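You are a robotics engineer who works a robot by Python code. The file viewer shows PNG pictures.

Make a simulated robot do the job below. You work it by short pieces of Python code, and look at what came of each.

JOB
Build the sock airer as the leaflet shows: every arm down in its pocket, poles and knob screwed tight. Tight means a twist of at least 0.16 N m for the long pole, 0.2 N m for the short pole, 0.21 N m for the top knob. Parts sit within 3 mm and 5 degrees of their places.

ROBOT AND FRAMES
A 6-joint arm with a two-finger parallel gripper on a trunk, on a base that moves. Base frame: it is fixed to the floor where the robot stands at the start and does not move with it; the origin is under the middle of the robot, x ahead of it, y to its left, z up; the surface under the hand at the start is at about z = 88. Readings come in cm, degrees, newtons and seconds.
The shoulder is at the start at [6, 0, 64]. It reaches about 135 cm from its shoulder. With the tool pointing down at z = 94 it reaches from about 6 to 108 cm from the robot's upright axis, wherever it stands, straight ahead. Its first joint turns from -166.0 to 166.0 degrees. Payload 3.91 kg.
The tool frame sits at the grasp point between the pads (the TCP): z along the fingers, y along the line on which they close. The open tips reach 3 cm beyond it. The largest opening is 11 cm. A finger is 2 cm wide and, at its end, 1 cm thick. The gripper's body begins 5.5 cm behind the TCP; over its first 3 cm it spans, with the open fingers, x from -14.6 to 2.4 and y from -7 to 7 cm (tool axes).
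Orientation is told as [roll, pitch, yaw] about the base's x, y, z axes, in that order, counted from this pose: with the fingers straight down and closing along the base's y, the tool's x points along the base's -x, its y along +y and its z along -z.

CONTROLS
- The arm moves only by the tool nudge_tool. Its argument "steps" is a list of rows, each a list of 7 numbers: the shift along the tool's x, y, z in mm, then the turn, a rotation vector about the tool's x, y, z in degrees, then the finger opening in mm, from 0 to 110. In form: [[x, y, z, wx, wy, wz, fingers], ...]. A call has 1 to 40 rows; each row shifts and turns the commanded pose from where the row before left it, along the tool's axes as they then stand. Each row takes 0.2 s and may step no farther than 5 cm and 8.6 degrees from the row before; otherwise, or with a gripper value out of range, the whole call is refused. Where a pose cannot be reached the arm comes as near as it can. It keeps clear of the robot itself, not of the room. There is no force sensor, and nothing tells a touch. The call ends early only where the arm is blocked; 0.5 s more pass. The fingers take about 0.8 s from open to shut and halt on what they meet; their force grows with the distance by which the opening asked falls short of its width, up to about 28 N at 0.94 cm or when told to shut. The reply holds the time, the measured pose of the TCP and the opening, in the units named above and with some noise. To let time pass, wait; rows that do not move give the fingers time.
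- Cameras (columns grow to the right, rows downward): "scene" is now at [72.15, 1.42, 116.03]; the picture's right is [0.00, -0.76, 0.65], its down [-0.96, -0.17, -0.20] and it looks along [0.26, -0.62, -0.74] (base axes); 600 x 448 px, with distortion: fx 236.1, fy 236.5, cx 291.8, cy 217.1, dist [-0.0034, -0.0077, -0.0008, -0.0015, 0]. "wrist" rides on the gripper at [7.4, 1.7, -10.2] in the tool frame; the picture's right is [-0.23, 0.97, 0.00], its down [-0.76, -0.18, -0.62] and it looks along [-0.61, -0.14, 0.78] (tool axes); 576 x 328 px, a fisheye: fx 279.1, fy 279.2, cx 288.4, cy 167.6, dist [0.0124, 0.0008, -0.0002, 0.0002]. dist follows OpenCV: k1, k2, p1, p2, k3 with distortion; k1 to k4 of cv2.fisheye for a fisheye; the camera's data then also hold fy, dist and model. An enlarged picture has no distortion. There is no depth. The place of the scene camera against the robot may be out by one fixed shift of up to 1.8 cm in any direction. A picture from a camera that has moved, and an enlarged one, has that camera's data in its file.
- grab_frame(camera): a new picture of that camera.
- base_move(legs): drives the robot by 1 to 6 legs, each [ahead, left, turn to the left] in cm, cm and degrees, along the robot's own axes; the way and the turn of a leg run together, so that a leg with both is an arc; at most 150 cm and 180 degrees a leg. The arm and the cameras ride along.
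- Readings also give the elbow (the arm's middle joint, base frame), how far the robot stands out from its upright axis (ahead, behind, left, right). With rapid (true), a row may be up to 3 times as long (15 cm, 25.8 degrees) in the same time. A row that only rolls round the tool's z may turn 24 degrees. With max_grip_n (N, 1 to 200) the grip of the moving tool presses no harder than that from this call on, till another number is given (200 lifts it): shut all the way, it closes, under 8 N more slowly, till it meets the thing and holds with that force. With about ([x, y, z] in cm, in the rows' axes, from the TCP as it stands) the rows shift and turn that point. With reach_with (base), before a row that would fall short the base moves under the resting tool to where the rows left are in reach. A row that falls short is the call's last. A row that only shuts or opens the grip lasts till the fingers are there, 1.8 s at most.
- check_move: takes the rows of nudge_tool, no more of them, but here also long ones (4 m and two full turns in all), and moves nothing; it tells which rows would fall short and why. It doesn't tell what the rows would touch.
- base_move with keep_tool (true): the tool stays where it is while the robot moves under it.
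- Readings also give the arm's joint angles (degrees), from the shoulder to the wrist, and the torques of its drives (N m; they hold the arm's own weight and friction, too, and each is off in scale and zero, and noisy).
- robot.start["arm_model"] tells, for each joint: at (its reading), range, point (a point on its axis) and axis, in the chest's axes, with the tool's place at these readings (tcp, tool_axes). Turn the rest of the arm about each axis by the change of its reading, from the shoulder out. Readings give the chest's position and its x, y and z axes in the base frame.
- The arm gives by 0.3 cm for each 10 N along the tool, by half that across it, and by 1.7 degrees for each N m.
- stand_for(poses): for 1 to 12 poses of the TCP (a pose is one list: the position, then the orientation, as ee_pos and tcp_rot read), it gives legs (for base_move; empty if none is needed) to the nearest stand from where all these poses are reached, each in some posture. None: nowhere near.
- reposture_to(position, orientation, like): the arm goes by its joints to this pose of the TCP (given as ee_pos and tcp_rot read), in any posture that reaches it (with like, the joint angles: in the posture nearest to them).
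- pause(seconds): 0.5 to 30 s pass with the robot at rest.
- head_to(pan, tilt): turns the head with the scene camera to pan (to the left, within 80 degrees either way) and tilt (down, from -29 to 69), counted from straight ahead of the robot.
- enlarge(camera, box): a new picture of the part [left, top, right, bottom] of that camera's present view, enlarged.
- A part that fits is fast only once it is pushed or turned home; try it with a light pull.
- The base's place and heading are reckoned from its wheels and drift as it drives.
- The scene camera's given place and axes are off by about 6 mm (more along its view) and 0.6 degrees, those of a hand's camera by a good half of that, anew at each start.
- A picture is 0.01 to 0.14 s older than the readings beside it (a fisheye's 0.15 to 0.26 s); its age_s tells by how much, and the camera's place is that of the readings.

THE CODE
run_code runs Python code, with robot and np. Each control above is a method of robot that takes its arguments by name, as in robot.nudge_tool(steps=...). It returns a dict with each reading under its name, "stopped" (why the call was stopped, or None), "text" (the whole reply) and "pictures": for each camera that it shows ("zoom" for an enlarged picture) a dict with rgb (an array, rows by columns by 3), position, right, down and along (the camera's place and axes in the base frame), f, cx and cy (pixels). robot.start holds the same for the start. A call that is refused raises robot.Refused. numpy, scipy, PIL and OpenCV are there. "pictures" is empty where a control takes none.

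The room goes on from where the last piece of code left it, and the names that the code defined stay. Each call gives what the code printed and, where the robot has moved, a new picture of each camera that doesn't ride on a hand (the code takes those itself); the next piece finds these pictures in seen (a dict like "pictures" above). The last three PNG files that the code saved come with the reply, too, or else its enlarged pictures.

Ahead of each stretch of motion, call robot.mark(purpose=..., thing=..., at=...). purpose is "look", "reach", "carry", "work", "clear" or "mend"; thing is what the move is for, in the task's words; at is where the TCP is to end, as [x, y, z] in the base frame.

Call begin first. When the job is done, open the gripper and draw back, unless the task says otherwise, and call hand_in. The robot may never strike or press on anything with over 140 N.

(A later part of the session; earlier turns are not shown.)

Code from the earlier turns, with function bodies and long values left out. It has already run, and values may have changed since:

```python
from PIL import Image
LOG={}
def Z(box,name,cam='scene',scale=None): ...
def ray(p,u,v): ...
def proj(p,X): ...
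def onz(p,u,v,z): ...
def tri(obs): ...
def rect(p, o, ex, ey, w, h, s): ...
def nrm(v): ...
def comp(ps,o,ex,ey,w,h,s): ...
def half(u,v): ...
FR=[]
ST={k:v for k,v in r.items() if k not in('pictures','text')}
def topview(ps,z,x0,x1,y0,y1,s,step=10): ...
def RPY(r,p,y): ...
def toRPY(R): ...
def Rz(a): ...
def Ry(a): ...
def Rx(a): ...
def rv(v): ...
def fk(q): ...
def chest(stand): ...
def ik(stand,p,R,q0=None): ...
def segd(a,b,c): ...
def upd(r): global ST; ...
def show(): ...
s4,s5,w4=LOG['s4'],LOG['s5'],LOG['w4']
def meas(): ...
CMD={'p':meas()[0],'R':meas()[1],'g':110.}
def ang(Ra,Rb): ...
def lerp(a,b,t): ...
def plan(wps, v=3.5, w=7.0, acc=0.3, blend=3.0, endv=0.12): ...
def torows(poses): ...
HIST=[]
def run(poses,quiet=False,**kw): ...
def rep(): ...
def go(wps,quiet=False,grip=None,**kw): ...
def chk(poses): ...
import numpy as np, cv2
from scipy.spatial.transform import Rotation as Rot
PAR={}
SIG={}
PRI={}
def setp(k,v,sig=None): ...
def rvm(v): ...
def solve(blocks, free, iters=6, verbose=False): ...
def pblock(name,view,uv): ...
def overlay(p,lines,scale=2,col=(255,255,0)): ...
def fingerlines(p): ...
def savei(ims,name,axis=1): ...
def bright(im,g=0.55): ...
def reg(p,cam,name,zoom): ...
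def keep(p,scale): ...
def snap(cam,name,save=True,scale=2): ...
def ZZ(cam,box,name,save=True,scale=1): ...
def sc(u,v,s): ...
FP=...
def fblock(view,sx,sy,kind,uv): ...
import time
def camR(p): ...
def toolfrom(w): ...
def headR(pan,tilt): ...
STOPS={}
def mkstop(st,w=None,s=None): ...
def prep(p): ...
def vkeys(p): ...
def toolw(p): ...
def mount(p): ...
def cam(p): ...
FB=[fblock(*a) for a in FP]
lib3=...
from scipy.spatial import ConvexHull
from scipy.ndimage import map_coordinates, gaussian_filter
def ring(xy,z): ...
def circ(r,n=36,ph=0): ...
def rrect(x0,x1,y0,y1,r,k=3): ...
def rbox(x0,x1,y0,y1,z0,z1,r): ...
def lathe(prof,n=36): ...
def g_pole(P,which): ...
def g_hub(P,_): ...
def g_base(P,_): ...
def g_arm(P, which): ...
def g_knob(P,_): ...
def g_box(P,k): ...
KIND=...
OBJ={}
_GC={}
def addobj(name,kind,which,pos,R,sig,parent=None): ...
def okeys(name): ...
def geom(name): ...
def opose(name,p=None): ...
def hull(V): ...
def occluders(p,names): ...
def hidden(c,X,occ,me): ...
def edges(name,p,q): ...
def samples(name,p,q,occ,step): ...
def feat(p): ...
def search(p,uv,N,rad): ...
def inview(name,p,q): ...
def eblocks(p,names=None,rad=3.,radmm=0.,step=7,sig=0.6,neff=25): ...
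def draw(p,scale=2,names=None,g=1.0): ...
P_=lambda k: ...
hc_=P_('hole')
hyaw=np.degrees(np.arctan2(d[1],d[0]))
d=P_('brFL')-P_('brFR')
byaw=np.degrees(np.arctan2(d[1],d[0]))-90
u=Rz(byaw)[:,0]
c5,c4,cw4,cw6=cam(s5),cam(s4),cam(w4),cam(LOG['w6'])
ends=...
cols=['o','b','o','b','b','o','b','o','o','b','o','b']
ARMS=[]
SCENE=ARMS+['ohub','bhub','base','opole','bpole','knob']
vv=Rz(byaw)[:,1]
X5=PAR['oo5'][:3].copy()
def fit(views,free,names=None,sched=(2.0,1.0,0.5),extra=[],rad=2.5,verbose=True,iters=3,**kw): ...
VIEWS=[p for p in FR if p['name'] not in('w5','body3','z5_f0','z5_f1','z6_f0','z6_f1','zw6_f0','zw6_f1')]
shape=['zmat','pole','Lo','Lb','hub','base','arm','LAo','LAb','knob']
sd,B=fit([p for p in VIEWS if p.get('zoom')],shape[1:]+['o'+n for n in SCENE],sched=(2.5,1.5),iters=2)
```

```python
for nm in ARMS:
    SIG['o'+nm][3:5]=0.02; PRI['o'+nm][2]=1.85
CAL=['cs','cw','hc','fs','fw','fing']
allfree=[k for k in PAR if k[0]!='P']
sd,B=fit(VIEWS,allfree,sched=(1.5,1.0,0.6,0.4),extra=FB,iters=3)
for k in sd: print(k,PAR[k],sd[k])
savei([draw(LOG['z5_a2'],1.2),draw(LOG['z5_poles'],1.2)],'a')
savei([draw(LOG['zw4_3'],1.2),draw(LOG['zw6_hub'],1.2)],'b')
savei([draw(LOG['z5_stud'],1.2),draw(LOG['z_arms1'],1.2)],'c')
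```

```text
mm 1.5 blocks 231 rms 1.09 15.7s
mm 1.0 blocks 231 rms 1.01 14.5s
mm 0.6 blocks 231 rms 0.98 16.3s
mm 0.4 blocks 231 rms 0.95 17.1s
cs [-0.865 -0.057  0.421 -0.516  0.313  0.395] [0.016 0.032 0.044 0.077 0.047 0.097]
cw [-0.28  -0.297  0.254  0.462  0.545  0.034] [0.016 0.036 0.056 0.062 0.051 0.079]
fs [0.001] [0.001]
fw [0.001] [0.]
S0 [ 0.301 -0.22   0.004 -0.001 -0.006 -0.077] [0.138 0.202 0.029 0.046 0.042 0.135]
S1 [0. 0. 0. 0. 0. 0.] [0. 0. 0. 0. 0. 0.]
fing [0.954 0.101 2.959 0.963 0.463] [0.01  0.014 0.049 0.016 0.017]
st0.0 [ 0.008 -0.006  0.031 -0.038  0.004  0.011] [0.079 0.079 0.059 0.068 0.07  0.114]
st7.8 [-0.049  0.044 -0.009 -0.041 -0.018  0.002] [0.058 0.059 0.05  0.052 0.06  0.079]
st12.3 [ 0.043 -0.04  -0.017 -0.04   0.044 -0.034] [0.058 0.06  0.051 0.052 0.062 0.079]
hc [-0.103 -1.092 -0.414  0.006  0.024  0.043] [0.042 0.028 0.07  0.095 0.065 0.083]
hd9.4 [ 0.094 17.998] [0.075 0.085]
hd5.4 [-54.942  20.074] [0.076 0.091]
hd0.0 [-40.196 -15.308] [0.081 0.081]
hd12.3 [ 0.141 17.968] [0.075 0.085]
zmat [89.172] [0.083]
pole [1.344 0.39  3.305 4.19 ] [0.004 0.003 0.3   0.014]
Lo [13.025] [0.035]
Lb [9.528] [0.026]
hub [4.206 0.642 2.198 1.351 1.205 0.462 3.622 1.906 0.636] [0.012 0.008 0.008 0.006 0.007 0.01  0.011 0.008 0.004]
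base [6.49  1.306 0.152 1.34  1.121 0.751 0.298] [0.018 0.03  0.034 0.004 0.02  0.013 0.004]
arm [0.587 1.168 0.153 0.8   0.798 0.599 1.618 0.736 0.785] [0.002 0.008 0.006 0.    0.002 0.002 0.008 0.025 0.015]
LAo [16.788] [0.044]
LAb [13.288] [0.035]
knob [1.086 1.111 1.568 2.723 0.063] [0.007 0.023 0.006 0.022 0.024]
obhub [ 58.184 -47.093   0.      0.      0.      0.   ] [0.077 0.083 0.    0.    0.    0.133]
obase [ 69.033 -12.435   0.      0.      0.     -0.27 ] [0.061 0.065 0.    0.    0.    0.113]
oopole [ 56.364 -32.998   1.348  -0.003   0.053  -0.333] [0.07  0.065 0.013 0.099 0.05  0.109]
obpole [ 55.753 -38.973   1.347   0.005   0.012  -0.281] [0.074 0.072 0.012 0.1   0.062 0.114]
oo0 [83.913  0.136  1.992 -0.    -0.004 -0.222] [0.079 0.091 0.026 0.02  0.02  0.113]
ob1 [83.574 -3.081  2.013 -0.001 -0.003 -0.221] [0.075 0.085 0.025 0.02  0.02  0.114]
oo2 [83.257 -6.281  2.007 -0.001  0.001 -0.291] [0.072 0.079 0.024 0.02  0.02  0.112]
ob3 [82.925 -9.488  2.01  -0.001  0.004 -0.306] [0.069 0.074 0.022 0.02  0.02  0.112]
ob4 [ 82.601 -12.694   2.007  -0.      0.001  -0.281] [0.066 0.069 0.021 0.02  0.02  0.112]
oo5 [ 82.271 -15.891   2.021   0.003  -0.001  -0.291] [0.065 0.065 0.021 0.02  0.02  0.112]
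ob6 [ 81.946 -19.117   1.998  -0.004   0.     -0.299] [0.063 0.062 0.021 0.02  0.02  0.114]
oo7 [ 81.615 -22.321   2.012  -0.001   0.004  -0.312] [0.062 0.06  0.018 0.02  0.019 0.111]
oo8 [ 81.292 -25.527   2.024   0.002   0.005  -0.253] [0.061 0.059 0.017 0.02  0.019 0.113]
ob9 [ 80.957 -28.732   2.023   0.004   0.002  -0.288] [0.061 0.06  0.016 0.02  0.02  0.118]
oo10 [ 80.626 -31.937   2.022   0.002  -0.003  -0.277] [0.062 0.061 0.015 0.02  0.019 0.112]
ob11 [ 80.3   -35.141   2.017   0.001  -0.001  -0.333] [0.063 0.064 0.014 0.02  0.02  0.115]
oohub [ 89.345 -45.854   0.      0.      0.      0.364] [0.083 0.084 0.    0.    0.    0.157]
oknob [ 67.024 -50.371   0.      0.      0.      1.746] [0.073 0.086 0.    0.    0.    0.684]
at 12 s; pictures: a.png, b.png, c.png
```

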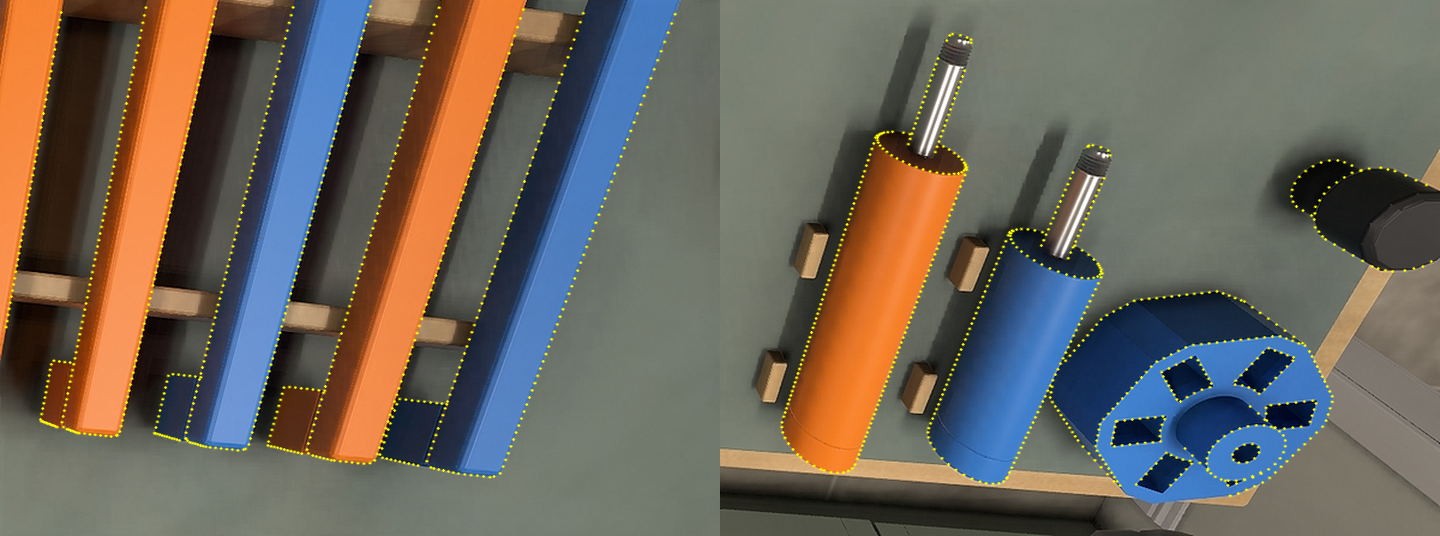

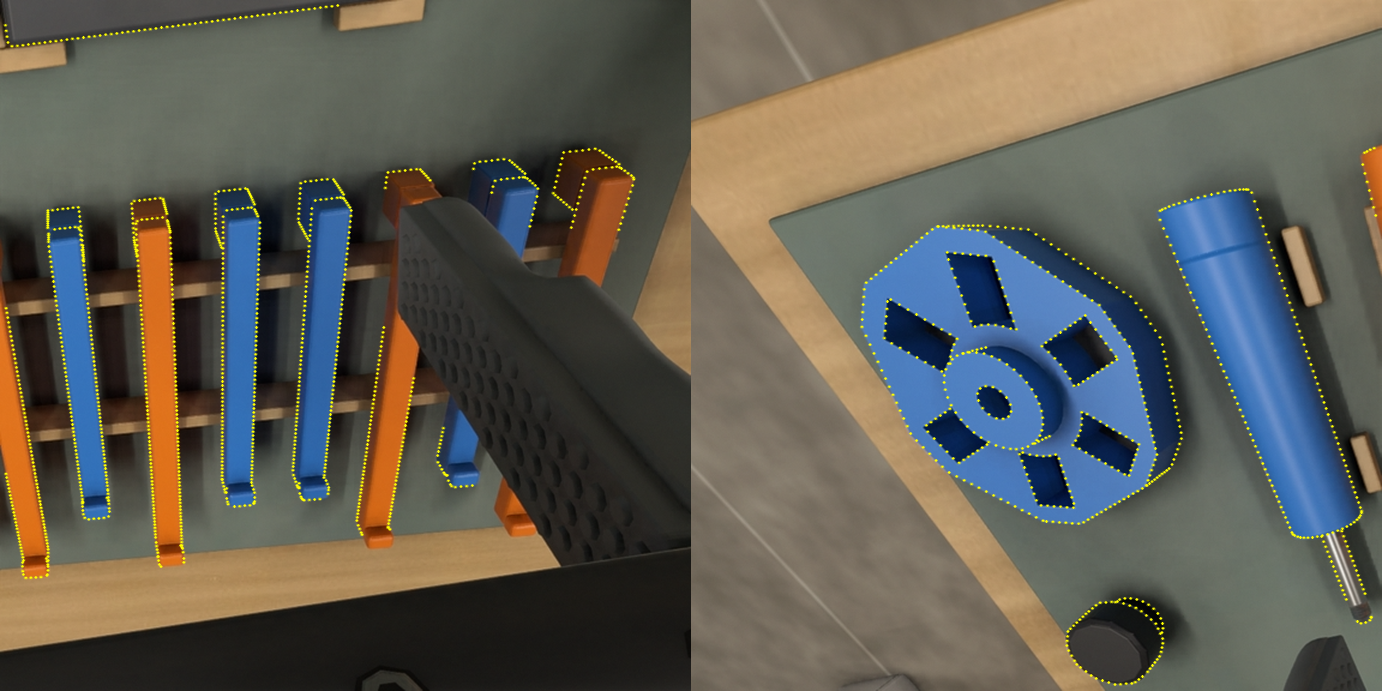

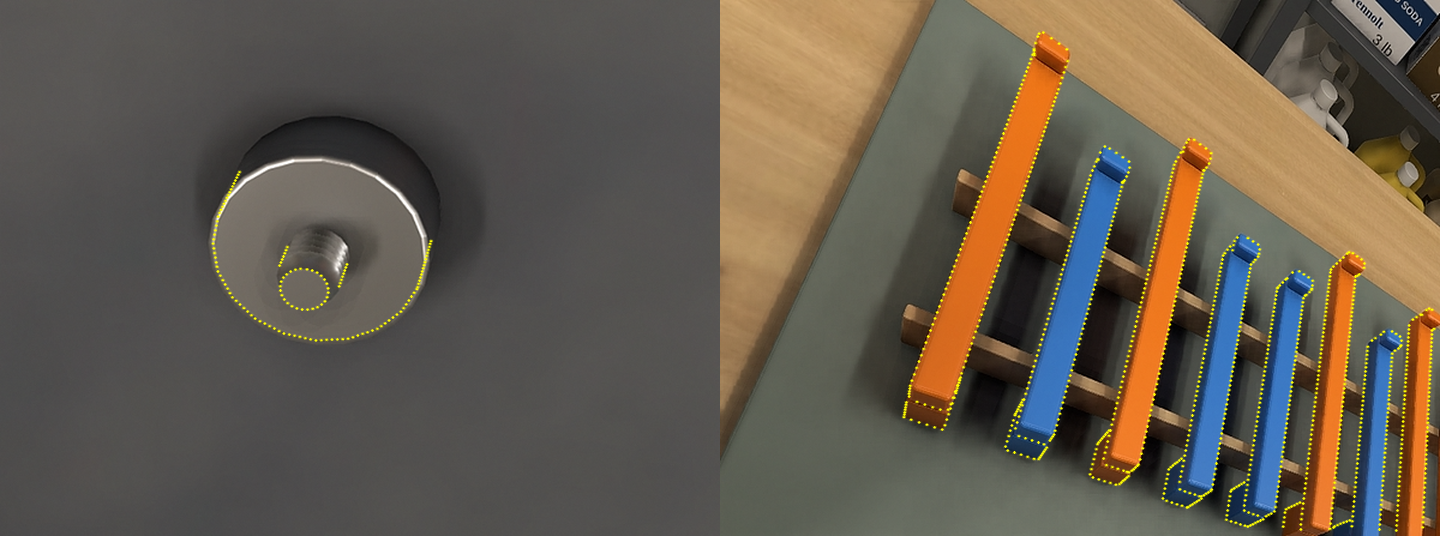

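```python
NL=[0]; LAST={}
def zoomat(base,X,rad,name,save=False,scale=1):
    q=cam(base); X=np.atleast_2d(X); D=X-q['position']; d=np.linalg.norm(D,axis=1)
    if ((D@q['along'])/d).min()<0.3: return None
    uv=proj(q,X); r=(q['f']*rad/d*(1 if base['cam']=='wrist' else (d/(D@q['along']))**1.5))[:,None]; H,W=base['rgb'].shape[:2]
    lo=np.maximum((uv-r).min(0),0); hi=np.minimum((uv+r).max(0),[W,H])
    if (hi-lo).min()<12: return None
    return ZZ(base['cam'],[*lo,*hi],name,save,scale)
def look(targets=(),save=False):
    # targets: (points, radius cm[, 'w' or 's'])
    global ST
    time.sleep(0.25); NL[0]+=1; n=NL[0]
    w=dict(robot.grab_frame(camera='wrist')['pictures']['wrist']); s=dict(robot.grab_frame(camera='scene')['pictures']['scene'])
    key='st%.1f'%ST['t']
    if key not in STOPS:
        mkstop(ST,w,s); setp('hd%.1f'%ST['t'],ST['head pan, tilt'],0.12)
    V=[reg(w,'wrist',f'W{n}',False),reg(s,'scene',f'S{n}',False)]
    for i,t in enumerate(targets):
        for b in V[:2]:
            if len(t)>2 and b['cam'][0] not in t[2]: continue
            z=zoomat(b,t[0],t[1],f"{b['name']}_{i}")
            if z is not None: V.append(z)
    LAST.update(V=V,w=V[0],s=V[1],stop=key,hd='hd%.1f'%ST['t'])
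    return V
def local(free=(),names=None,sched=(2.0,1.0,0.5),views=None,**kw):
    sd,B=fit(views or LAST['V'],[LAST['stop'],LAST['hd']]+list(free),names=names,sched=sched,verbose=False,**kw)
    r=np.concatenate([b[1]() for b in B]); tp,tR,_=toolw(LAST['w'])
    print('local: n',len(r),'med %.2f'%np.median(abs(r)),'| tool',tp,toRPY(tR),'| -cmd',tp-CMD['p'],np.degrees(Rot.from_matrix(tR@CMD['R'].T).as_rotvec()),'| corr',PAR[LAST['stop']],'sd',sd[LAST['stop']])
    for k in free:
        if k in sd: print('  ',k,PAR[k],'sd',sd[k])
    LAST['B']=B
    return sd
def sync(): CMD['p'],CMD['R'],_=toolw(LAST['w'])
def wpt(name,v,p=None):
    t,R=opose(name,p or LAST.get('w')); return t+np.array(v,float)@R.T
def sheet(views,name='v',scale=1.0,g=1.0,cols=2,names=None):
    ims=[draw(p,scale,names,g) for p in views]; h=max(i.shape[0] for i in ims); w=max(i.shape[1] for i in ims)
    ims=[np.pad(i,((0,h-i.shape[0]),(0,w-i.shape[1]),(0,0))) for i in ims]
    while len(ims)%cols and len(ims)>cols: ims.append(ims[0]*0)
    savei(np.concatenate([np.concatenate(ims[i:i+cols],1) for i in range(0,len(ims),cols)],0),name)
LAST['w']=LOG['w6']; print(CMD['p'],toRPY(CMD['R'])); sync(); print(CMD['p'],toRPY(CMD['R']))
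t_,R_=opose('opole'); a=R_[:,2]; pyaw=np.degrees(np.arctan2(a[1],a[0])); G=t_+11.3*a; print(G,pyaw)
tgt=G+[0,0,1.95]
robot.mark(purpose='reach',thing='long pole',at=list(map(float,tgt)))
go([(tgt+[0,0,4],RPY(0,0,pyaw),44),(tgt,None,44,2.0)],blend=2)
V=look([(wpt('opole',[[0,0,9],[0,0,17]]),1.6),(wpt('bpole',[[0,0,7],[0,0,13.7]]),1.6),(wpt('knob',[0,0,1.3]),2.5),(wpt('bhub',[0,0,2]),4.5),(wpt('ob11',[0,0,0]),3,'w')])
local(); sheet(V[:2],'a',1.2); sheet(V[2:],'b',0.8,cols=3)
```

```text
[ 66.  -33.6 104. ] [ 0.  0. -5.]
[ 66.013 -33.426 104.033] [-0.177  0.07  -4.866]
[ 67.604 -34.159  90.51 ] -5.897238536890829
t 14.3 p [ 67.54 -34.17  92.57] rpy [0.3, 0.4, -6.0] gap 4.4 | meas-cmd [-0.064 -0.011  0.11 ] [ 0.34   0.367 -0.104] | q [10.6, -13.5, 0.0, 118.3, 0.4, 75.4, -4.4] tq [1.6, -11.81, 0.15, -20.61, 0.06, -0.32, 0.01]
Traceback (most recent call last):
  File "code31", line 47, in <module>
    V=look([(wpt('opole',[[0,0,9],[0,0,17]]),1.6),(wpt('bpole',[[0,0,7],[0,0,13.7]]),1.6),(wpt('knob',[0,0,1.3]),2.5),(wpt('bhub',[0,0,2]),4.5),(wpt('ob11',[0,0,0]),3,'w')])
                                                                                                                                                 ~~~^^^^^^^^^^^^^^^^
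  File "code31", line 36, in wpt
    t,R=opose(name,p or LAST.get('w')); return t+np.array(v,float)@R.T
        ~~~~~^^^^^^^^^^^^^^^^^^^^^^^^^
KeyError: 'ob11'
at 14 s; pictures: scene
```

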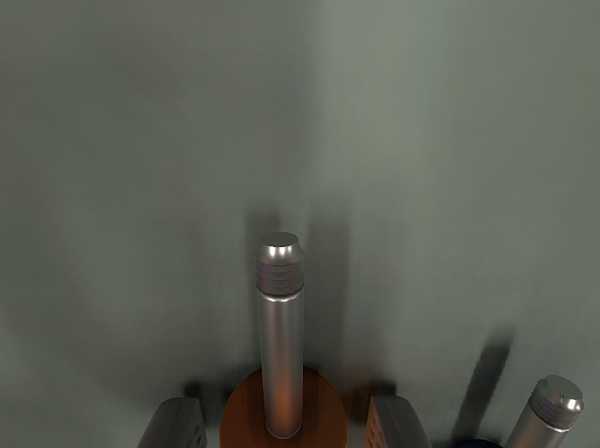

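```python
V=look([(wpt('opole',[[0,0,9],[0,0,17]]),1.6),(wpt('bpole',[[0,0,7],[0,0,13.7]]),1.6),(wpt('knob',[0,0,1.3]),2.5),(wpt('bhub',[0,0,2]),4.5),(wpt('b11',[0,0,0]),3,'w')])
local(); sheet(V[:2],'a',1.2); sheet(V[2:],'b',0.8,cols=3)
print(ST['stands out'])
```

```text
local: n 1363 med 0.85 | tool [ 67.659 -34.194  92.572] [ 0.182  0.58  -5.953] | -cmd [ 0.055 -0.035  0.112] [ 0.241  0.558 -0.057] | corr [ 0.038 -0.006  0.038 -0.129  0.341 -0.022] sd [0.004 0.002 0.005 0.021 0.024 0.017]
[62.1, 30.5, 30.5, 30.5]
at 14 s; pictures: a.png, b.png
```

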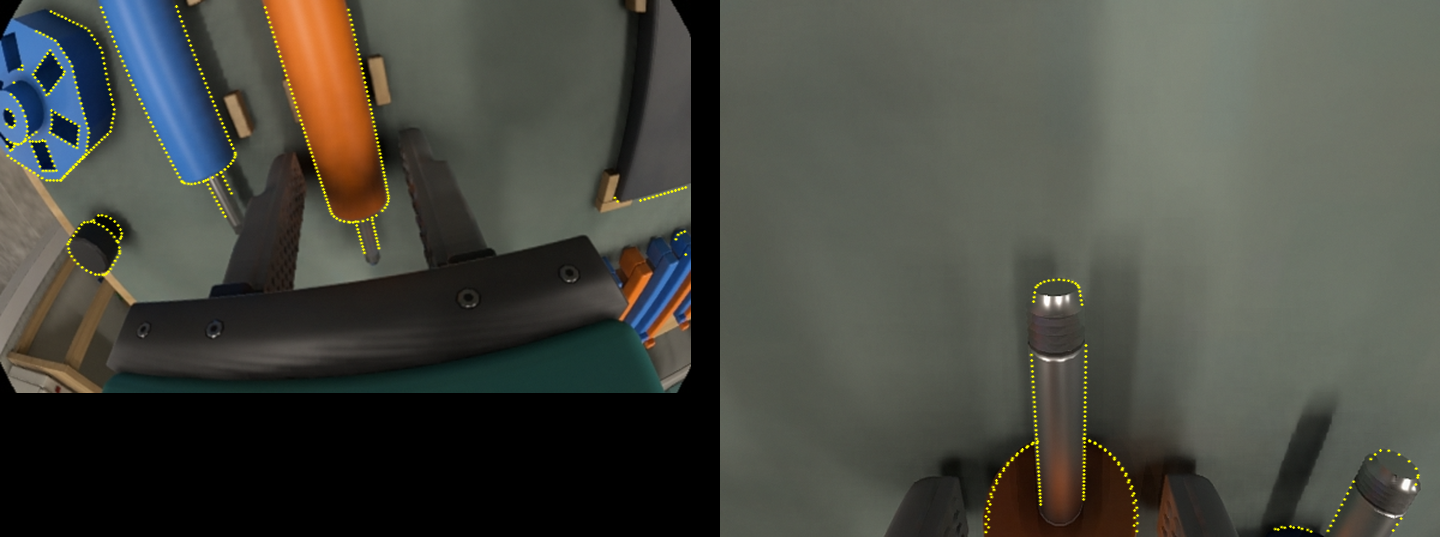

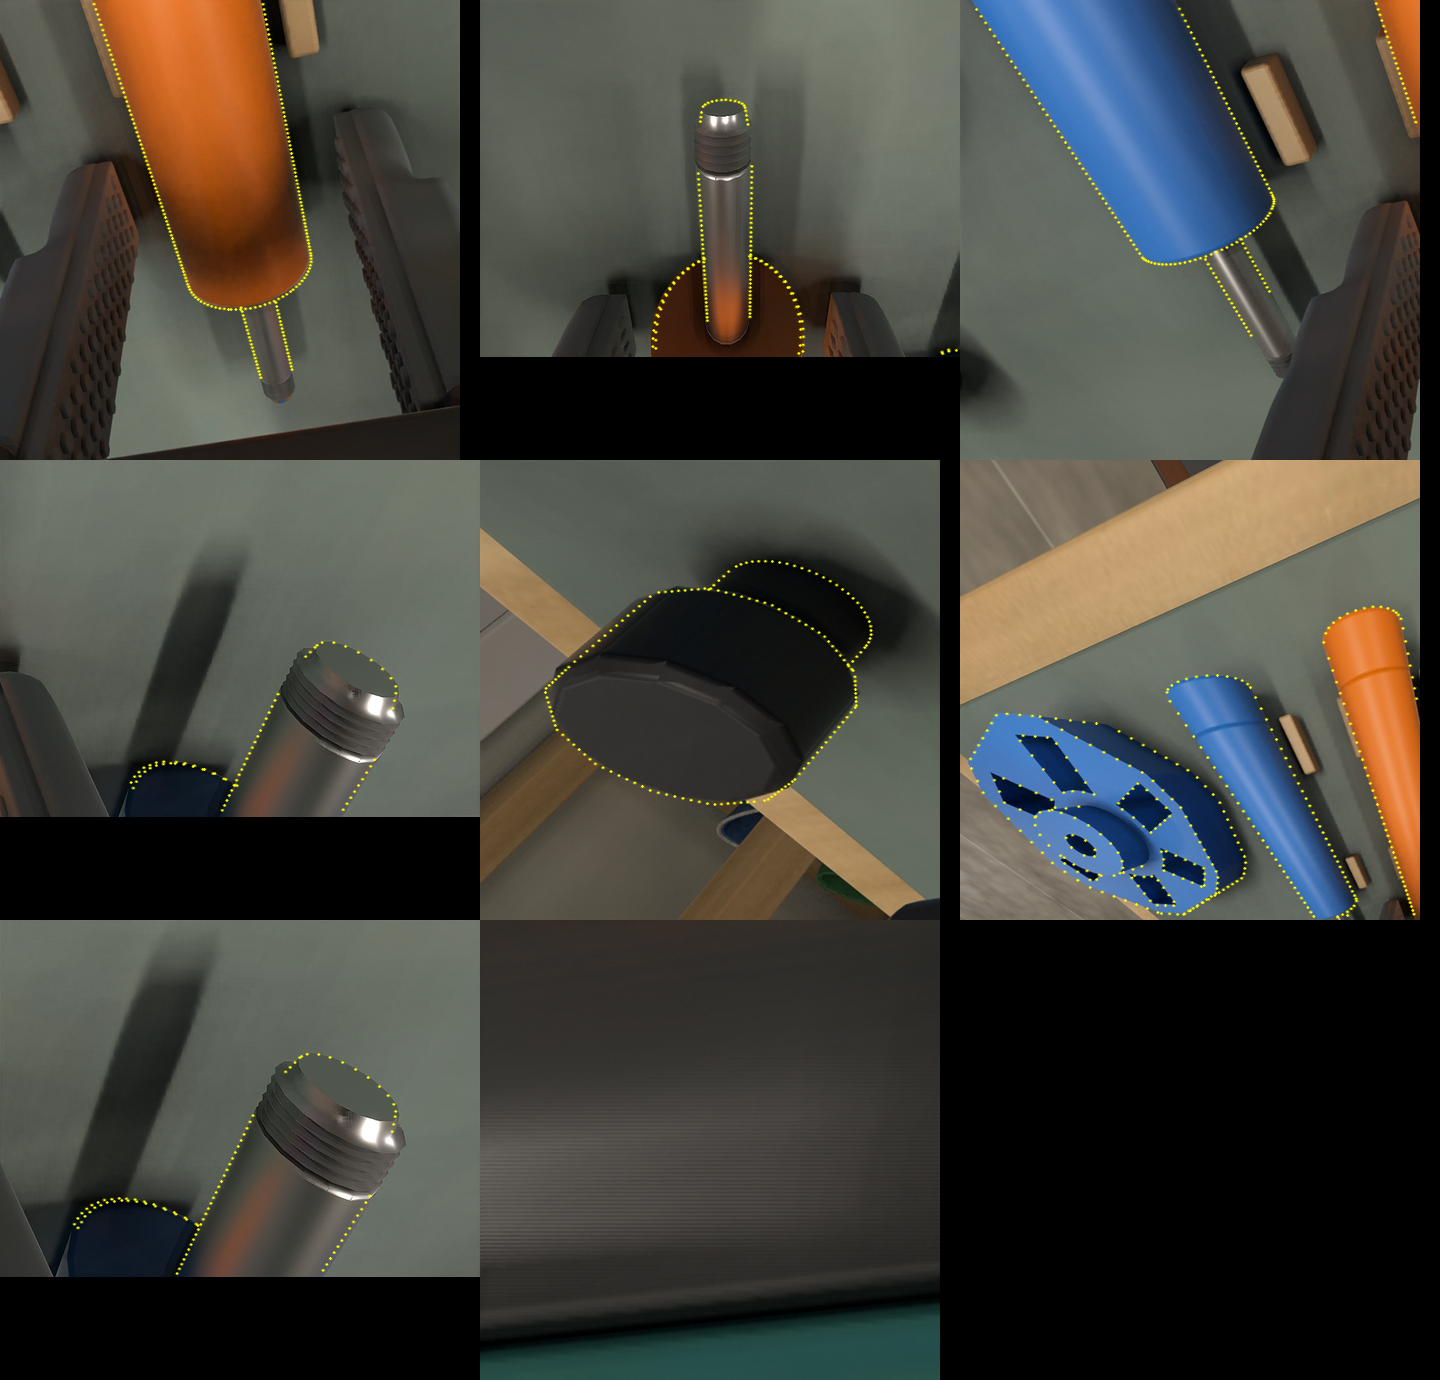

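```python
q=cam(LAST['w']); tp,tR,_=toolw(LAST['w'])
for uv in [(490,198),(300,236),(111,252)]:
    d=tR.T@ray(q,*uv)[0]; o=tR.T@(q['position']-tp); print(o+d*(-5.5-o[2])/d[2])
lib3=lib3.replace("(-2.55,2.55,-7.3,7.3,-14,-5.3)","(-1.9,1.9,-7.2,7.2,-14,-5.45)")
_keep=(OBJ,_GC); exec(lib3); OBJ,_GC=_keep
VIEWS+= [p for p in V if p['name'] not in ('W1_4','S1_3')]
SIG['oknob'][5]=30; PAR['oknob'][5]=12
allfree=[k for k in PAR if k[0]!='P']
sd,B=fit(VIEWS,allfree,sched=(1.0,0.5),extra=FB,iters=3)
def prt(sd,pre=None):
    for k in sd:
        if pre is None or any(k.startswith(x) for x in pre): print(k,PAR[k],sd[k])
prt(sd,['c','hc','f','st','hd','z','pole','L','obase','oopole','obpole','oknob','base','hub'])
def resid(B,by=0):
    D={}
    for b in B:
        if hasattr(b[1],'info'): D.setdefault(b[1].info[by],[]).append(b[1]())
    return {k:round(float(np.median(abs(np.concatenate(v)))),2) for k,v in D.items()}
print(resid(B))
```

```text
[ 2.029  5.778 -5.5  ]
[ 2.096  0.55  -5.5  ]
[ 2.197 -5.615 -5.5  ]
mm 1.0 blocks 253 rms 0.95 11.4s
mm 0.5 blocks 253 rms 0.92 10.4s
cs [-0.879  0.04   0.491 -0.419  0.185  0.313] [0.015 0.029 0.04  0.067 0.042 0.091]
cw [-0.263 -0.266  0.216  0.52   0.531  0.041] [0.014 0.035 0.052 0.055 0.046 0.075]
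fs [-0.002] [0.]
fw [0.001] [0.]
fing [0.948 0.085 2.96  0.942 0.453] [0.009 0.013 0.049 0.015 0.016]
st0.0 [ 0.008 -0.003  0.033  0.009 -0.01   0.002] [0.079 0.079 0.057 0.065 0.066 0.114]
st7.8 [-0.053  0.048 -0.056 -0.072 -0.048  0.012] [0.05  0.052 0.045 0.047 0.054 0.066]
st12.3 [ 0.026 -0.037 -0.041 -0.091  0.019 -0.021] [0.047 0.047 0.042 0.046 0.055 0.066]
hc [-0.183 -1.081 -0.414  0.072  0.04   0.078] [0.038 0.027 0.067 0.088 0.061 0.081]
hd9.4 [ 0.047 18.073] [0.063 0.07 ]
hd5.4 [-55.037  20.11 ] [0.067 0.087]
hd0.0 [-40.23  -15.272] [0.075 0.075]
hd12.3 [ 0.087 17.994] [0.063 0.069]
zmat [89.146] [0.072]
pole [1.343 0.394 3.288 4.187] [0.003 0.001 0.3   0.011]
Lo [13.037] [0.03]
Lb [9.544] [0.022]
hub [4.211 0.642 2.198 1.352 1.204 0.462 3.626 1.908 0.636] [0.01  0.007 0.007 0.006 0.007 0.009 0.01  0.007 0.004]
base [6.51  1.389 0.28  1.339 1.071 0.742 0.296] [0.015 0.025 0.023 0.004 0.015 0.013 0.004]
LAo [16.792] [0.039]
LAb [13.288] [0.031]
obase [ 69.026 -12.421   0.      0.      0.     -0.252] [0.053 0.058 0.    0.    0.    0.102]
oopole [ 56.339 -32.999   1.35   -0.015  -0.052  -0.302] [0.057 0.052 0.013 0.099 0.045 0.097]
obpole [ 55.725 -38.977   1.347  -0.017  -0.138  -0.229] [0.06  0.057 0.011 0.099 0.049 0.102]
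oknob [ 67.003 -50.372   0.      0.      0.     15.137] [0.06  0.068 0.    0.    0.    0.412]
st14.3 [ 0.022 -0.009  0.07   0.041  0.091 -0.019] [0.047 0.048 0.049 0.05  0.059 0.067]
hd14.3 [ 0.223 17.887] [0.065 0.071]
{'s3': 0.73, 'stud3': 0.68, 'poles3': 0.28, 's4': 0.52, 'w4': 0.78, 'z4_ohub': 0.39, 'z4_poles': 0.22, 'z4_arms': 0.55, 'zw4_0': 0.31, 'zw4_1': 0.26, 'zw4_2': 0.38, 'zw4_3': 0.32, 's5': 0.61, 'z5_base': 0.35, 'z5_poles': 0.46, 'z5_stud': 0.95, 'z5_a0': 0.42, 'z5_a1': 0.54, 'z5_a2': 0.32, 's6': 0.67, 'w6': 0.62, 'z6_a': 0.62, 'z6_b': 0.43, 'z6_hub': 0.15, 'z6_knob': 0.77, 'z6_base': 0.73, 'z6_p1': 0.66, 'z6_p2': 0.29, 'zw6_hub': 0.62, 'zw6_pole': 0.65, 'zw6_base': 0.28, 'zw6_stud': 0.66, 'zw6_arms': 0.28, 's0': 0.62, 'z_poles': 0.37, 'z_arms1': 0.16, 'z_arms2': 0.21, 'w0': 0.79, 'W1': 0.47, 'S1': 0.67, 'W1_0': 0.43, 'S1_0': 0.93, 'W1_1': 0.43, 'S1_1': 0.41, 'W1_2': 0.76, 'W1_3': 0.17}
at 14 s; pictures: none, as the robot has not moved
```

```python
lib3=lib3.replace("(-1.9,1.9,-7.2,7.2,-14,-5.45)","(-2.3,2.3,-6.3,6.3,-14,-5.45)")
_keep=(OBJ,_GC); exec(lib3); OBJ,_GC=_keep
def grip(g,n=None):
    r=robot.nudge_tool(steps=[[0,0,0,0,0,0,g]],**({'max_grip_n':n} if n else {})); upd(r); CMD['g']=g; HIST.append(dict(ST)); rep()
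def attach(old,new,p,sig=(0.1,0.1,0.1,0.7,0.7,0.7)):
    t,R=opose(old,p); tp,tR,_=toolw(p); o=OBJ[old]
    addobj(new,o['kind'],o['which'],tR.T@(t-tp),tR.T@R,sig,'tool'); SCENE[SCENE.index(old)]=new
def inhand(name):
    t,R=opose(name); return t,R
attach('opole','opoleH',LAST['w'],sig=(0.1,0.1,0.1,0,0.7,0.7))
grip(0)
V=look([(wpt('opoleH',[[0,0,8],[0,0,17]]),1.6),(wpt('bpole',[[0,0,7],[0,0,13.7]]),1.6),(wpt('bhub',[0,0,2]),4.5,'w')])
local(['oopoleH']); print(opose('opoleH')); sheet(V,'b',0.8,cols=3)
```

```text
t 15.0 p [ 67.54 -34.17  92.57] rpy [0.3, 0.3, -6.0] gap 2.59 | meas-cmd [-0.064 -0.011  0.11 ] [ 0.329  0.267 -0.104] | q [10.6, -13.5, 0.0, 118.3, 0.4, 75.3, -4.4] tq [1.26, -11.46, -0.23, -20.84, -0.16, -0.34, 0.12]
local: n 1215 med 0.49 | tool [ 67.613 -34.207  92.492] [ 0.341 -0.223 -5.957] | -cmd [ 0.008 -0.047  0.032] [ 0.316 -0.257 -0.059] | corr [-0.005 -0.012 -0.046 -0.049 -0.405 -0.027] sd [0.005 0.004 0.005 0.029 0.033 0.021]
   oopoleH [11.344  0.055  2.078  0.    -0.134  0.307] sd [0.007 0.006 0.025 0.    0.118 0.03 ]
(array([11.344,  0.055,  2.078]), array([[-0.009, -0.004, -1.   ],
       [-0.007,  1.   , -0.004],
       [ 1.   ,  0.007, -0.009]]))
at 15 s; pictures: scene, b.png
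```

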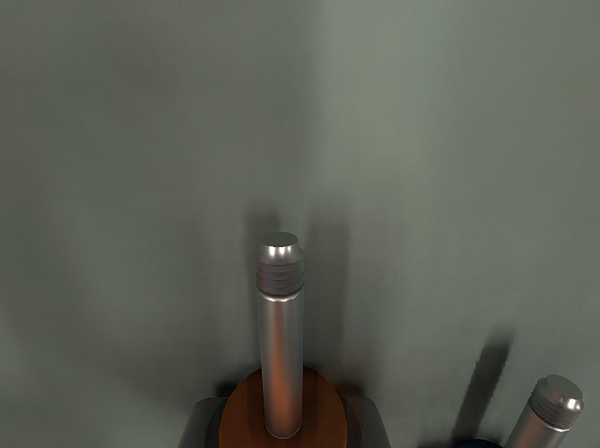

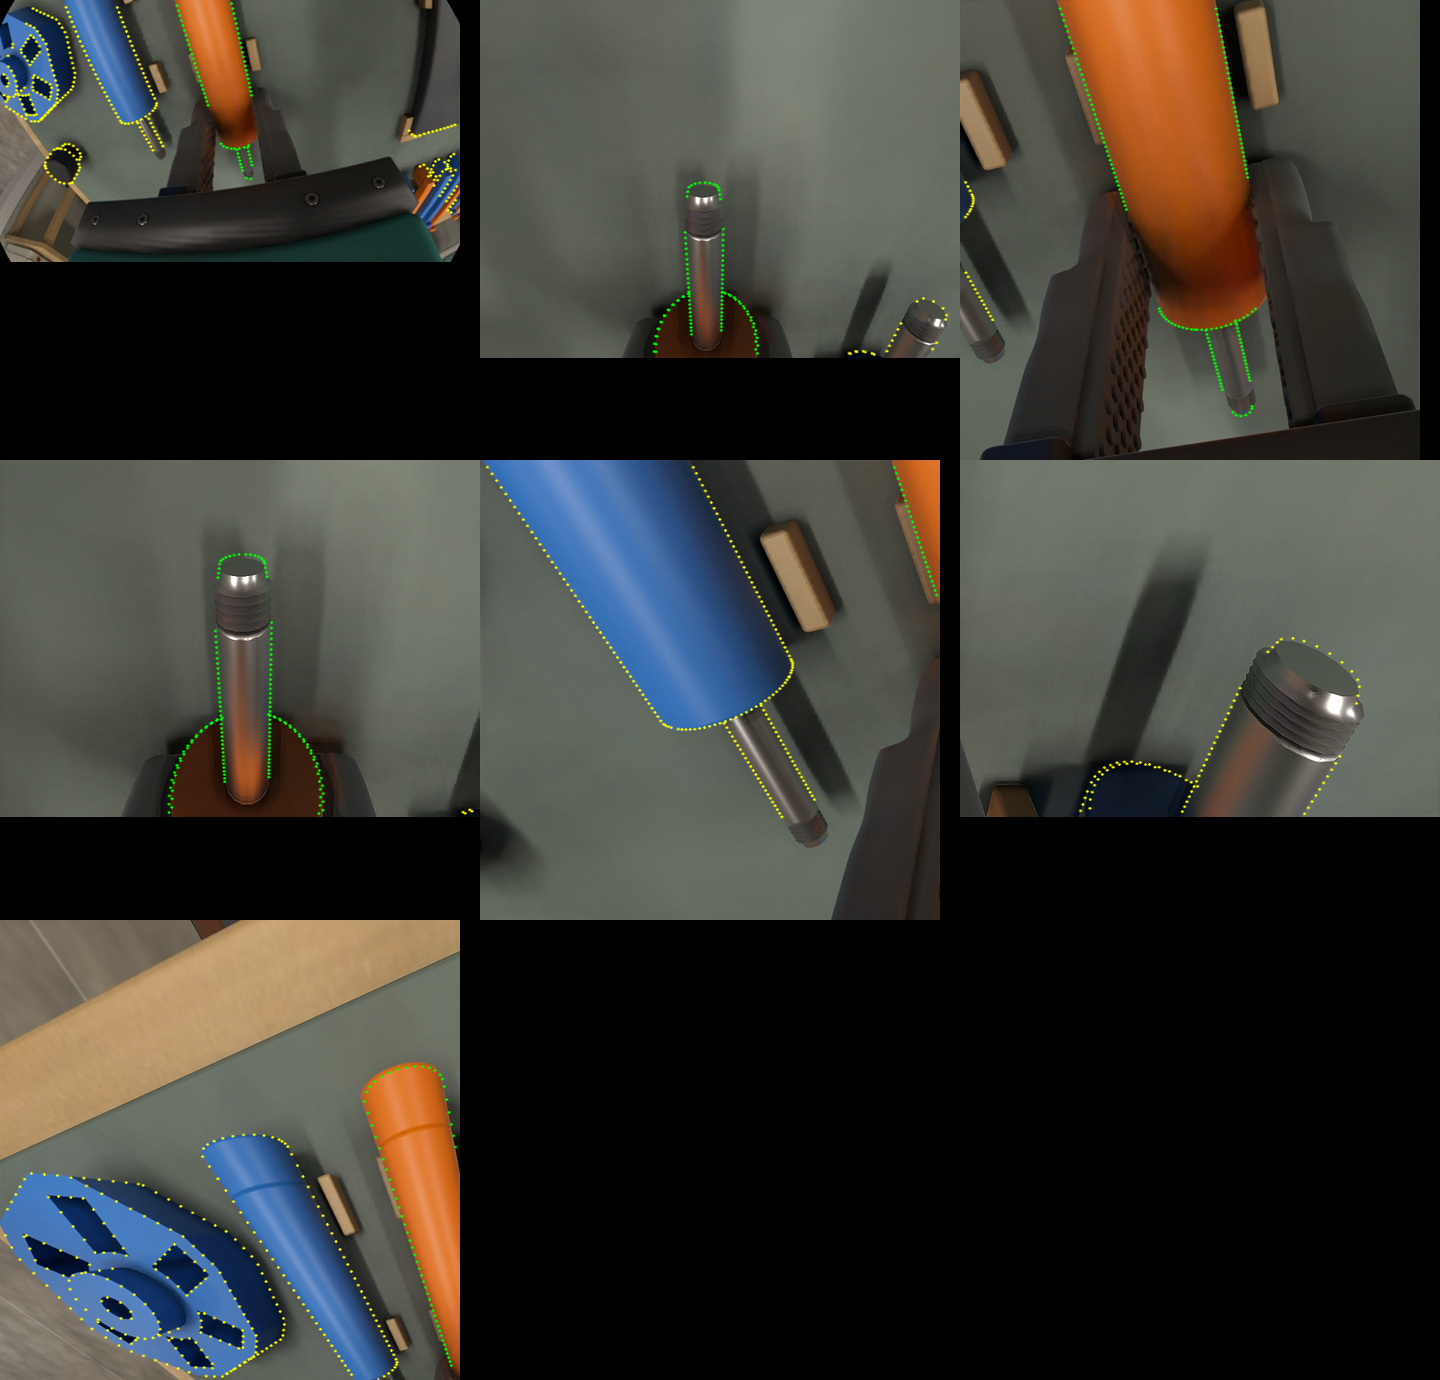

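```python
lib3=lib3.replace("def edges(name,p,q):\n    G,V=geom(name)","MINOR=[True]\ndef edges(name,p,q):\n    G,V=geom(name)").replace("    for rg,fl,sf in G:\n        if fl is None:\n            n=len(rg)","    for ip,(rg,fl,sf) in enumerate(G):\n        if not MINOR[0] and ((OBJ[name]['kind']=='pole' and ip>0) or (OBJ[name]['kind']=='base' and ip>1)):\n            o+=rg.size//3; continue\n        if fl is None:\n            n=len(rg)")
lib3=lib3.replace("    q=cam(p); vis=[n for n in p['objs'] if inview(n,p,q)]; use=","    MINOR[0]=radmm<=0.45\n    q=cam(p); vis=[n for n in p['objs'] if inview(n,p,q)]; use=").replace("    if g!=1: im=bright(im,g)","    MINOR[0]=True\n    if g!=1: im=bright(im,g)")
def reload3():
    global OBJ,_GC
    k=OBJ; exec(lib3,globals()); OBJ=k; _GC={}
reload3()
print(PAR['hd15.0'])
PAR['st15.0'][:]=PAR['st14.3']; PAR['hd15.0'][:]=PAR['hd14.3']; PAR['oopoleH'][:]=PRI['oopoleH']
local(['oopoleH'],sched=(0.7,0.4,0.3)); print(opose('opoleH'),PAR['hd15.0'],resid(LAST['B'])); sheet(V[2:6],'b',1.0,cols=2)
```

```text
[ 0.065 18.243]
local: n 1211 med 0.53 | tool [ 67.61  -34.205  92.493] [ 0.339 -0.234 -5.943] | -cmd [ 0.006 -0.046  0.033] [ 0.313 -0.268 -0.046] | corr [-0.007 -0.011 -0.045 -0.052 -0.417 -0.014] sd [0.005 0.004 0.005 0.029 0.033 0.021]
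   oopoleH [11.343  0.057  2.065  0.    -0.086  0.311] sd [0.006 0.006 0.025 0.    0.118 0.03 ]
(array([11.343,  0.057,  2.065]), array([[-0.008, -0.004, -1.   ],
       [-0.007,  1.   , -0.004],
       [ 1.   ,  0.007, -0.009]])) [ 0.07  18.247] {'W2': 0.31, 'S2': 0.67, 'W2_0': 0.76, 'S2_0': 0.85, 'W2_1': 0.55, 'S2_1': 0.45, 'W2_2': 0.33}
at 15 s; pictures: b.png
```

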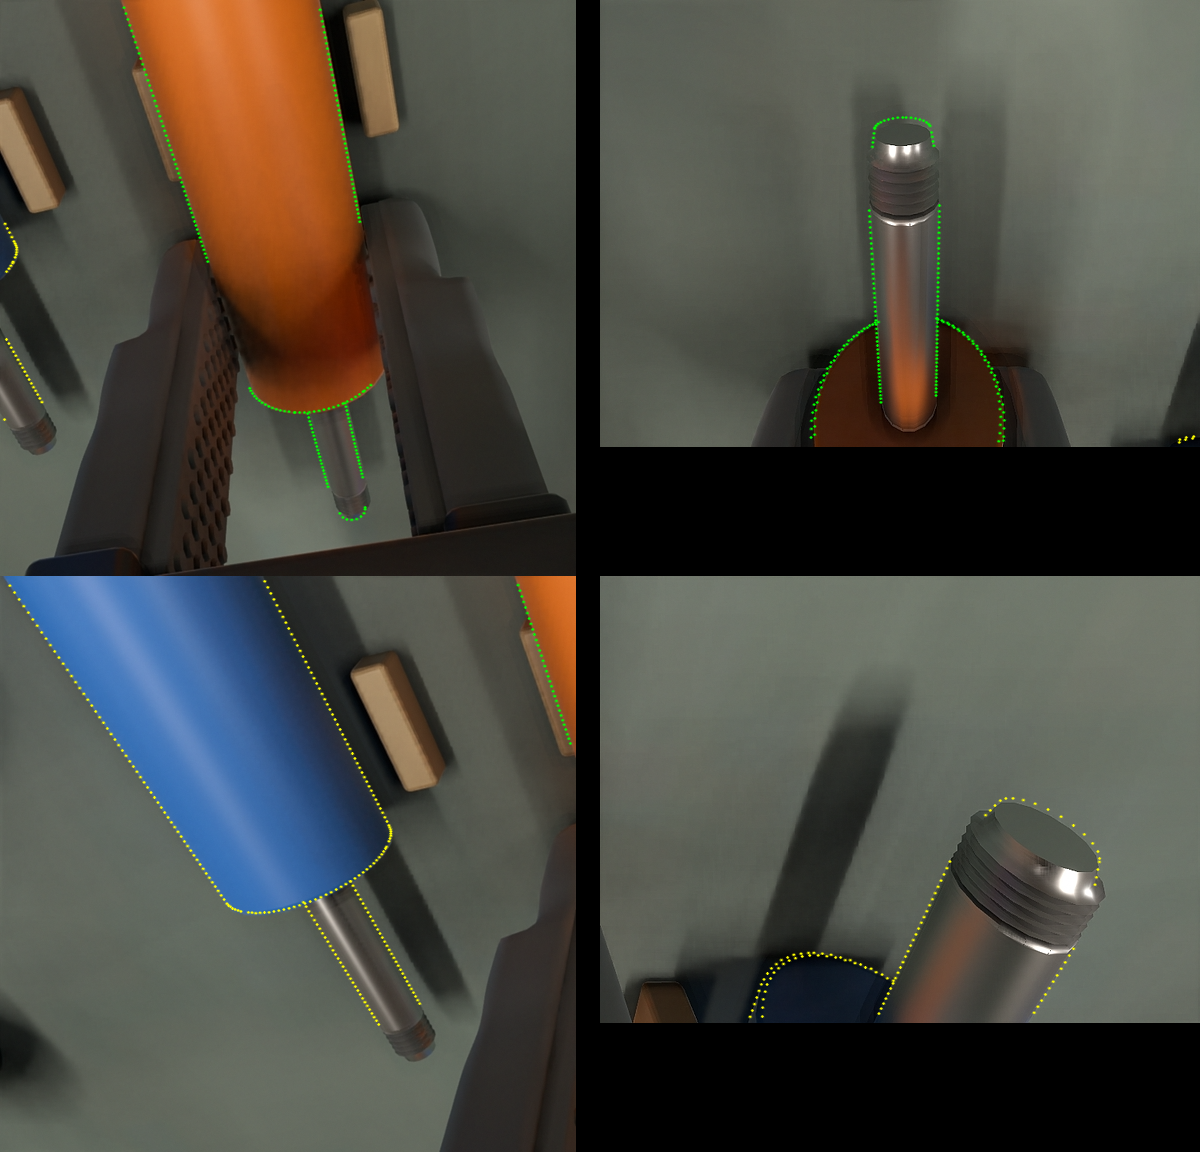

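```python
def shift(a,b,box):
    l,t,r,bt=box; A=cv2.cvtColor(a['rgb'],cv2.COLOR_RGB2GRAY).astype(np.float32); Bm=cv2.cvtColor(b['rgb'],cv2.COLOR_RGB2GRAY).astype(np.float32)
    W=np.array([[1,0,l],[0,1,t]],np.float32)
    try: cc,W=cv2.findTransformECC(A[t:bt,l:r],Bm,W,cv2.MOTION_TRANSLATION,(3,100,1e-6),None,3)
    except Exception as e: return None
    return (W[:,2]-[l,t]).round(2),round(cc,3)
for nm,box in {'hub':(20,20,100,150),'bpole':(100,60,205,160),'knob':(50,170,110,235),'base':(490,100,560,185),'palm':(100,255,200,290),'palm2':(370,215,490,265),'floor':(40,240,90,280)}.items(): print('W',nm,shift(LOG['W1'],LOG['W2'],box))
for nm,box in {'rod':(245,220,320,310),'brod':(500,365,595,440)}.items(): print('S',nm,shift(LOG['S1'],LOG['S2'],box))
for nm,box in {'palm':(100,255,200,290),'palm2':(370,215,490,265)}.items(): print('palm',nm,[shift(LOG['w4'],LOG[k],box) for k in['w0','w5','w6','W1','W2']])
for k in ['W1','W2','S1','S2']: print(k,LOG[k]['position'],LOG[k]['along'],LOG[k]['age_s'],cam(LOG[k])['position'],cam(LOG[k])['along'])
```

```text
W hub (array([-1.71,  1.68]), 0.997)
W bpole (array([-0.52,  1.41]), 0.997)
W knob (array([-0.43,  1.39]), 0.996)
W base (array([1.27, 1.11]), 0.998)
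W palm (array([0. , 0.1]), 0.995)
W palm2 (array([-0.15,  0.73]), 0.922)
W floor (array([-0.14, -0.44]), 0.996)
S rod (array([-0.28, -0.13]), 0.998)
S brod (array([-0.07, -0.38]), 0.998)
palm palm [(array([0.6 , 0.65]), 0.919), (array([ 0.01, -0.01]), 0.999), (array([0.59, 0.47]), 0.885), (array([0.76, 0.4 ]), 0.869), (array([0.77, 0.48]), 0.85)]
palm palm2 [(array([-0.44,  0.15]), 0.883), (array([0.04, 0.07]), 0.999), (array([-0.78, -0.01]), 0.892), (array([0.12, 0.95]), 0.542), (array([13.91, -3.58]), 0.845)]
W1 [ 60.5  -31.79 102.74] [ 0.587 -0.198 -0.785] 0.179 [ 60.329 -32.002 102.525] [ 0.58  -0.188 -0.793]
W2 [ 60.49 -31.8  102.74] [ 0.588 -0.198 -0.784] 0.198 [ 60.197 -31.994 102.336] [ 0.588 -0.189 -0.787]
S1 [ 74.94 -34.94  93.92] [-0.31   0.039 -0.95 ] 0.032 [ 74.951 -35.137  93.946] [-0.318  0.039 -0.947]
S2 [ 74.93 -34.95  93.93] [-0.31   0.039 -0.95 ] 0.051 [ 74.826 -35.166  93.915] [-0.315  0.036 -0.948]
at 15 s; pictures: none, as the robot has not moved
```

```python
for t,key in [(12.3,'st12.3'),(14.3,'st14.3')]:
    k2=key+'w'; STOPS[k2]=STOPS[key]; setp(k2,PAR[key],[0.2]*3+[0.25]*3); PRI[k2][:]=0
    for p in FR:
        if p['cam']=='wrist' and abs(p['state']['t']-t)<0.01: p['ok']=False; p['state']=dict(p['state'],stop=k2)
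for p in FR:
    if p['cam']=='scene' and abs(p['state']['t']-14.3)<0.01: p['ok']=False; p['state']=dict(p['state'],stop='st15.0',hd='hd15.0')
FB=[fblock(*a) for a in FP]
VIEWS+=LAST['V']
for k in ['oopole','obpole']: PRI[k][2]=1.345; SIG[k][2:5]=[0.02,0,0.03]; PAR[k][3]=0
PAR['st15.0'][3:]=[-0.05,-0.2,0]
allfree=[k for k in PAR if k[0]!='P']
sd,B=fit(VIEWS,allfree,sched=(1.2,0.7,0.4,0.3),extra=FB,iters=3)
prt(sd,['c','hc','f','st','hd','z','pole','L','obase','oopole','obpole','oknob','base','hub','arm']); print(resid(B)); print(opose('opoleH'))
```

```text
mm 1.2 blocks 272 rms 0.87 11.7s
mm 0.7 blocks 272 rms 0.86 14.1s
mm 0.4 blocks 273 rms 0.89 11.3s
mm 0.3 blocks 273 rms 0.89 11.6s
cs [-0.864 -0.039  0.423 -0.564  0.322  0.406] [0.015 0.029 0.039 0.067 0.042 0.09 ]
cw [-0.314 -0.314  0.259  0.449  0.608  0.054] [0.014 0.032 0.047 0.054 0.044 0.073]
fs [0.001] [0.]
fw [0.001] [0.]
fing [0.947 0.108 2.992 0.934 0.468] [0.008 0.012 0.044 0.013 0.015]
st0.0 [ 0.008 -0.008  0.031 -0.049 -0.013  0.017] [0.079 0.079 0.056 0.064 0.065 0.114]
st7.8 [-0.065  0.019 -0.013 -0.027 -0.013  0.002] [0.048 0.05  0.043 0.044 0.052 0.062]
st12.3 [ 0.01  -0.036  0.002  0.015  0.17  -0.034] [0.045 0.045 0.041 0.053 0.058 0.062]
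hc [-0.093 -1.085 -0.395 -0.029  0.004  0.025] [0.037 0.027 0.062 0.087 0.06  0.081]
hd9.4 [ 0.072 17.956] [0.063 0.07 ]
hd5.4 [-54.933  20.047] [0.067 0.086]
hd0.0 [-40.201 -15.311] [0.075 0.075]
hd12.3 [ 0.103 17.796] [0.068 0.072]
zmat [89.173] [0.065]
pole [1.341 0.397 3.276 4.147] [0.003 0.001 0.3   0.011]
Lo [13.004] [0.028]
Lb [9.517] [0.021]
hub [4.195 0.64  2.194 1.348 1.203 0.46  3.611 1.902 0.633] [0.01  0.007 0.007 0.005 0.006 0.008 0.009 0.007 0.003]
base [6.509 1.344 0.264 1.34  1.079 0.762 0.3  ] [0.015 0.022 0.022 0.004 0.014 0.012 0.004]
arm [0.587 1.165 0.153 0.8   0.797 0.598 1.616 0.735 0.788] [0.002 0.007 0.006 0.    0.002 0.002 0.007 0.025 0.015]
LAo [16.77] [0.037]
LAb [13.278] [0.03]
obase [ 69.024 -12.452   0.      0.      0.     -0.228] [0.051 0.055 0.    0.    0.    0.097]
oopole [ 56.38  -32.988   1.345   0.     -0.     -0.332] [0.053 0.049 0.009 0.    0.025 0.092]
obpole [ 55.771 -38.954   1.346   0.     -0.002  -0.25 ] [0.056 0.053 0.008 0.    0.026 0.095]
oknob [ 67.026 -50.313   0.      0.      0.     15.498] [0.056 0.064 0.    0.    0.    0.388]
oopoleH [11.317  0.004  2.043  0.     0.085  0.041] [0.027 0.016 0.049 0.    0.112 0.077]
st15.0 [ 0.035  0.021 -0.024  0.005 -0.166 -0.007] [0.045 0.045 0.046 0.052 0.059 0.063]
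hd15.0 [ 0.148 18.158] [0.067 0.072]
st12.3w [ 0.047 -0.028 -0.067 -0.067  0.015 -0.02 ] [0.045 0.045 0.041 0.048 0.059 0.062]
st14.3w [ 0.055  0.033  0.128  0.02   0.069 -0.003] [0.045 0.045 0.046 0.048 0.061 0.064]
{'s3': 0.73, 'stud3': 0.62, 'poles3': 0.21, 's4': 0.52, 'w4': 0.78, 'z4_ohub': 0.54, 'z4_poles': 0.13, 'z4_arms': 0.59, 'zw4_0': 0.26, 'zw4_1': 0.28, 'zw4_2': 0.2, 'zw4_3': 0.4, 's5': 0.61, 'z5_base': 0.33, 'z5_poles': 0.45, 'z5_stud': 0.7, 'z5_a0': 0.45, 'z5_a1': 0.51, 'z5_a2': 0.41, 's6': 0.66, 'w6': 0.61, 'z6_a': 0.43, 'z6_b': 0.32, 'z6_hub': 0.17, 'z6_knob': 0.5, 'z6_base': 0.27, 'z6_p1': 0.64, 'z6_p2': 0.32, 'zw6_hub': 0.16, 'zw6_pole': 0.22, 'zw6_base': 0.28, 'zw6_stud': 0.4, 'zw6_arms': 0.2, 's0': 0.62, 'z_poles': 0.34, 'z_arms1': 0.16, 'z_arms2': 0.27, 'w0': 0.7, 'W1': 0.42, 'S1': 0.4, 'W1_0': 0.21, 'S1_0': 0.45, 'W1_1': 0.22, 'S1_1': 0.73, 'W1_2': 0.66, 'W1_3': 0.15, 'W2': 0.27, 'S2': 0.39, 'W2_0': 0.35, 'S2_0': 0.49, 'W2_1': 0.36, 'S2_1': 0.46, 'W2_2': 0.15}
(array([11.317,  0.004,  2.043]), array([[-0.006,  0.001, -1.   ],
       [-0.007,  1.   ,  0.001],
       [ 1.   ,  0.007, -0.006]]))
at 15 s; pictures: none, as the robot has not moved
```

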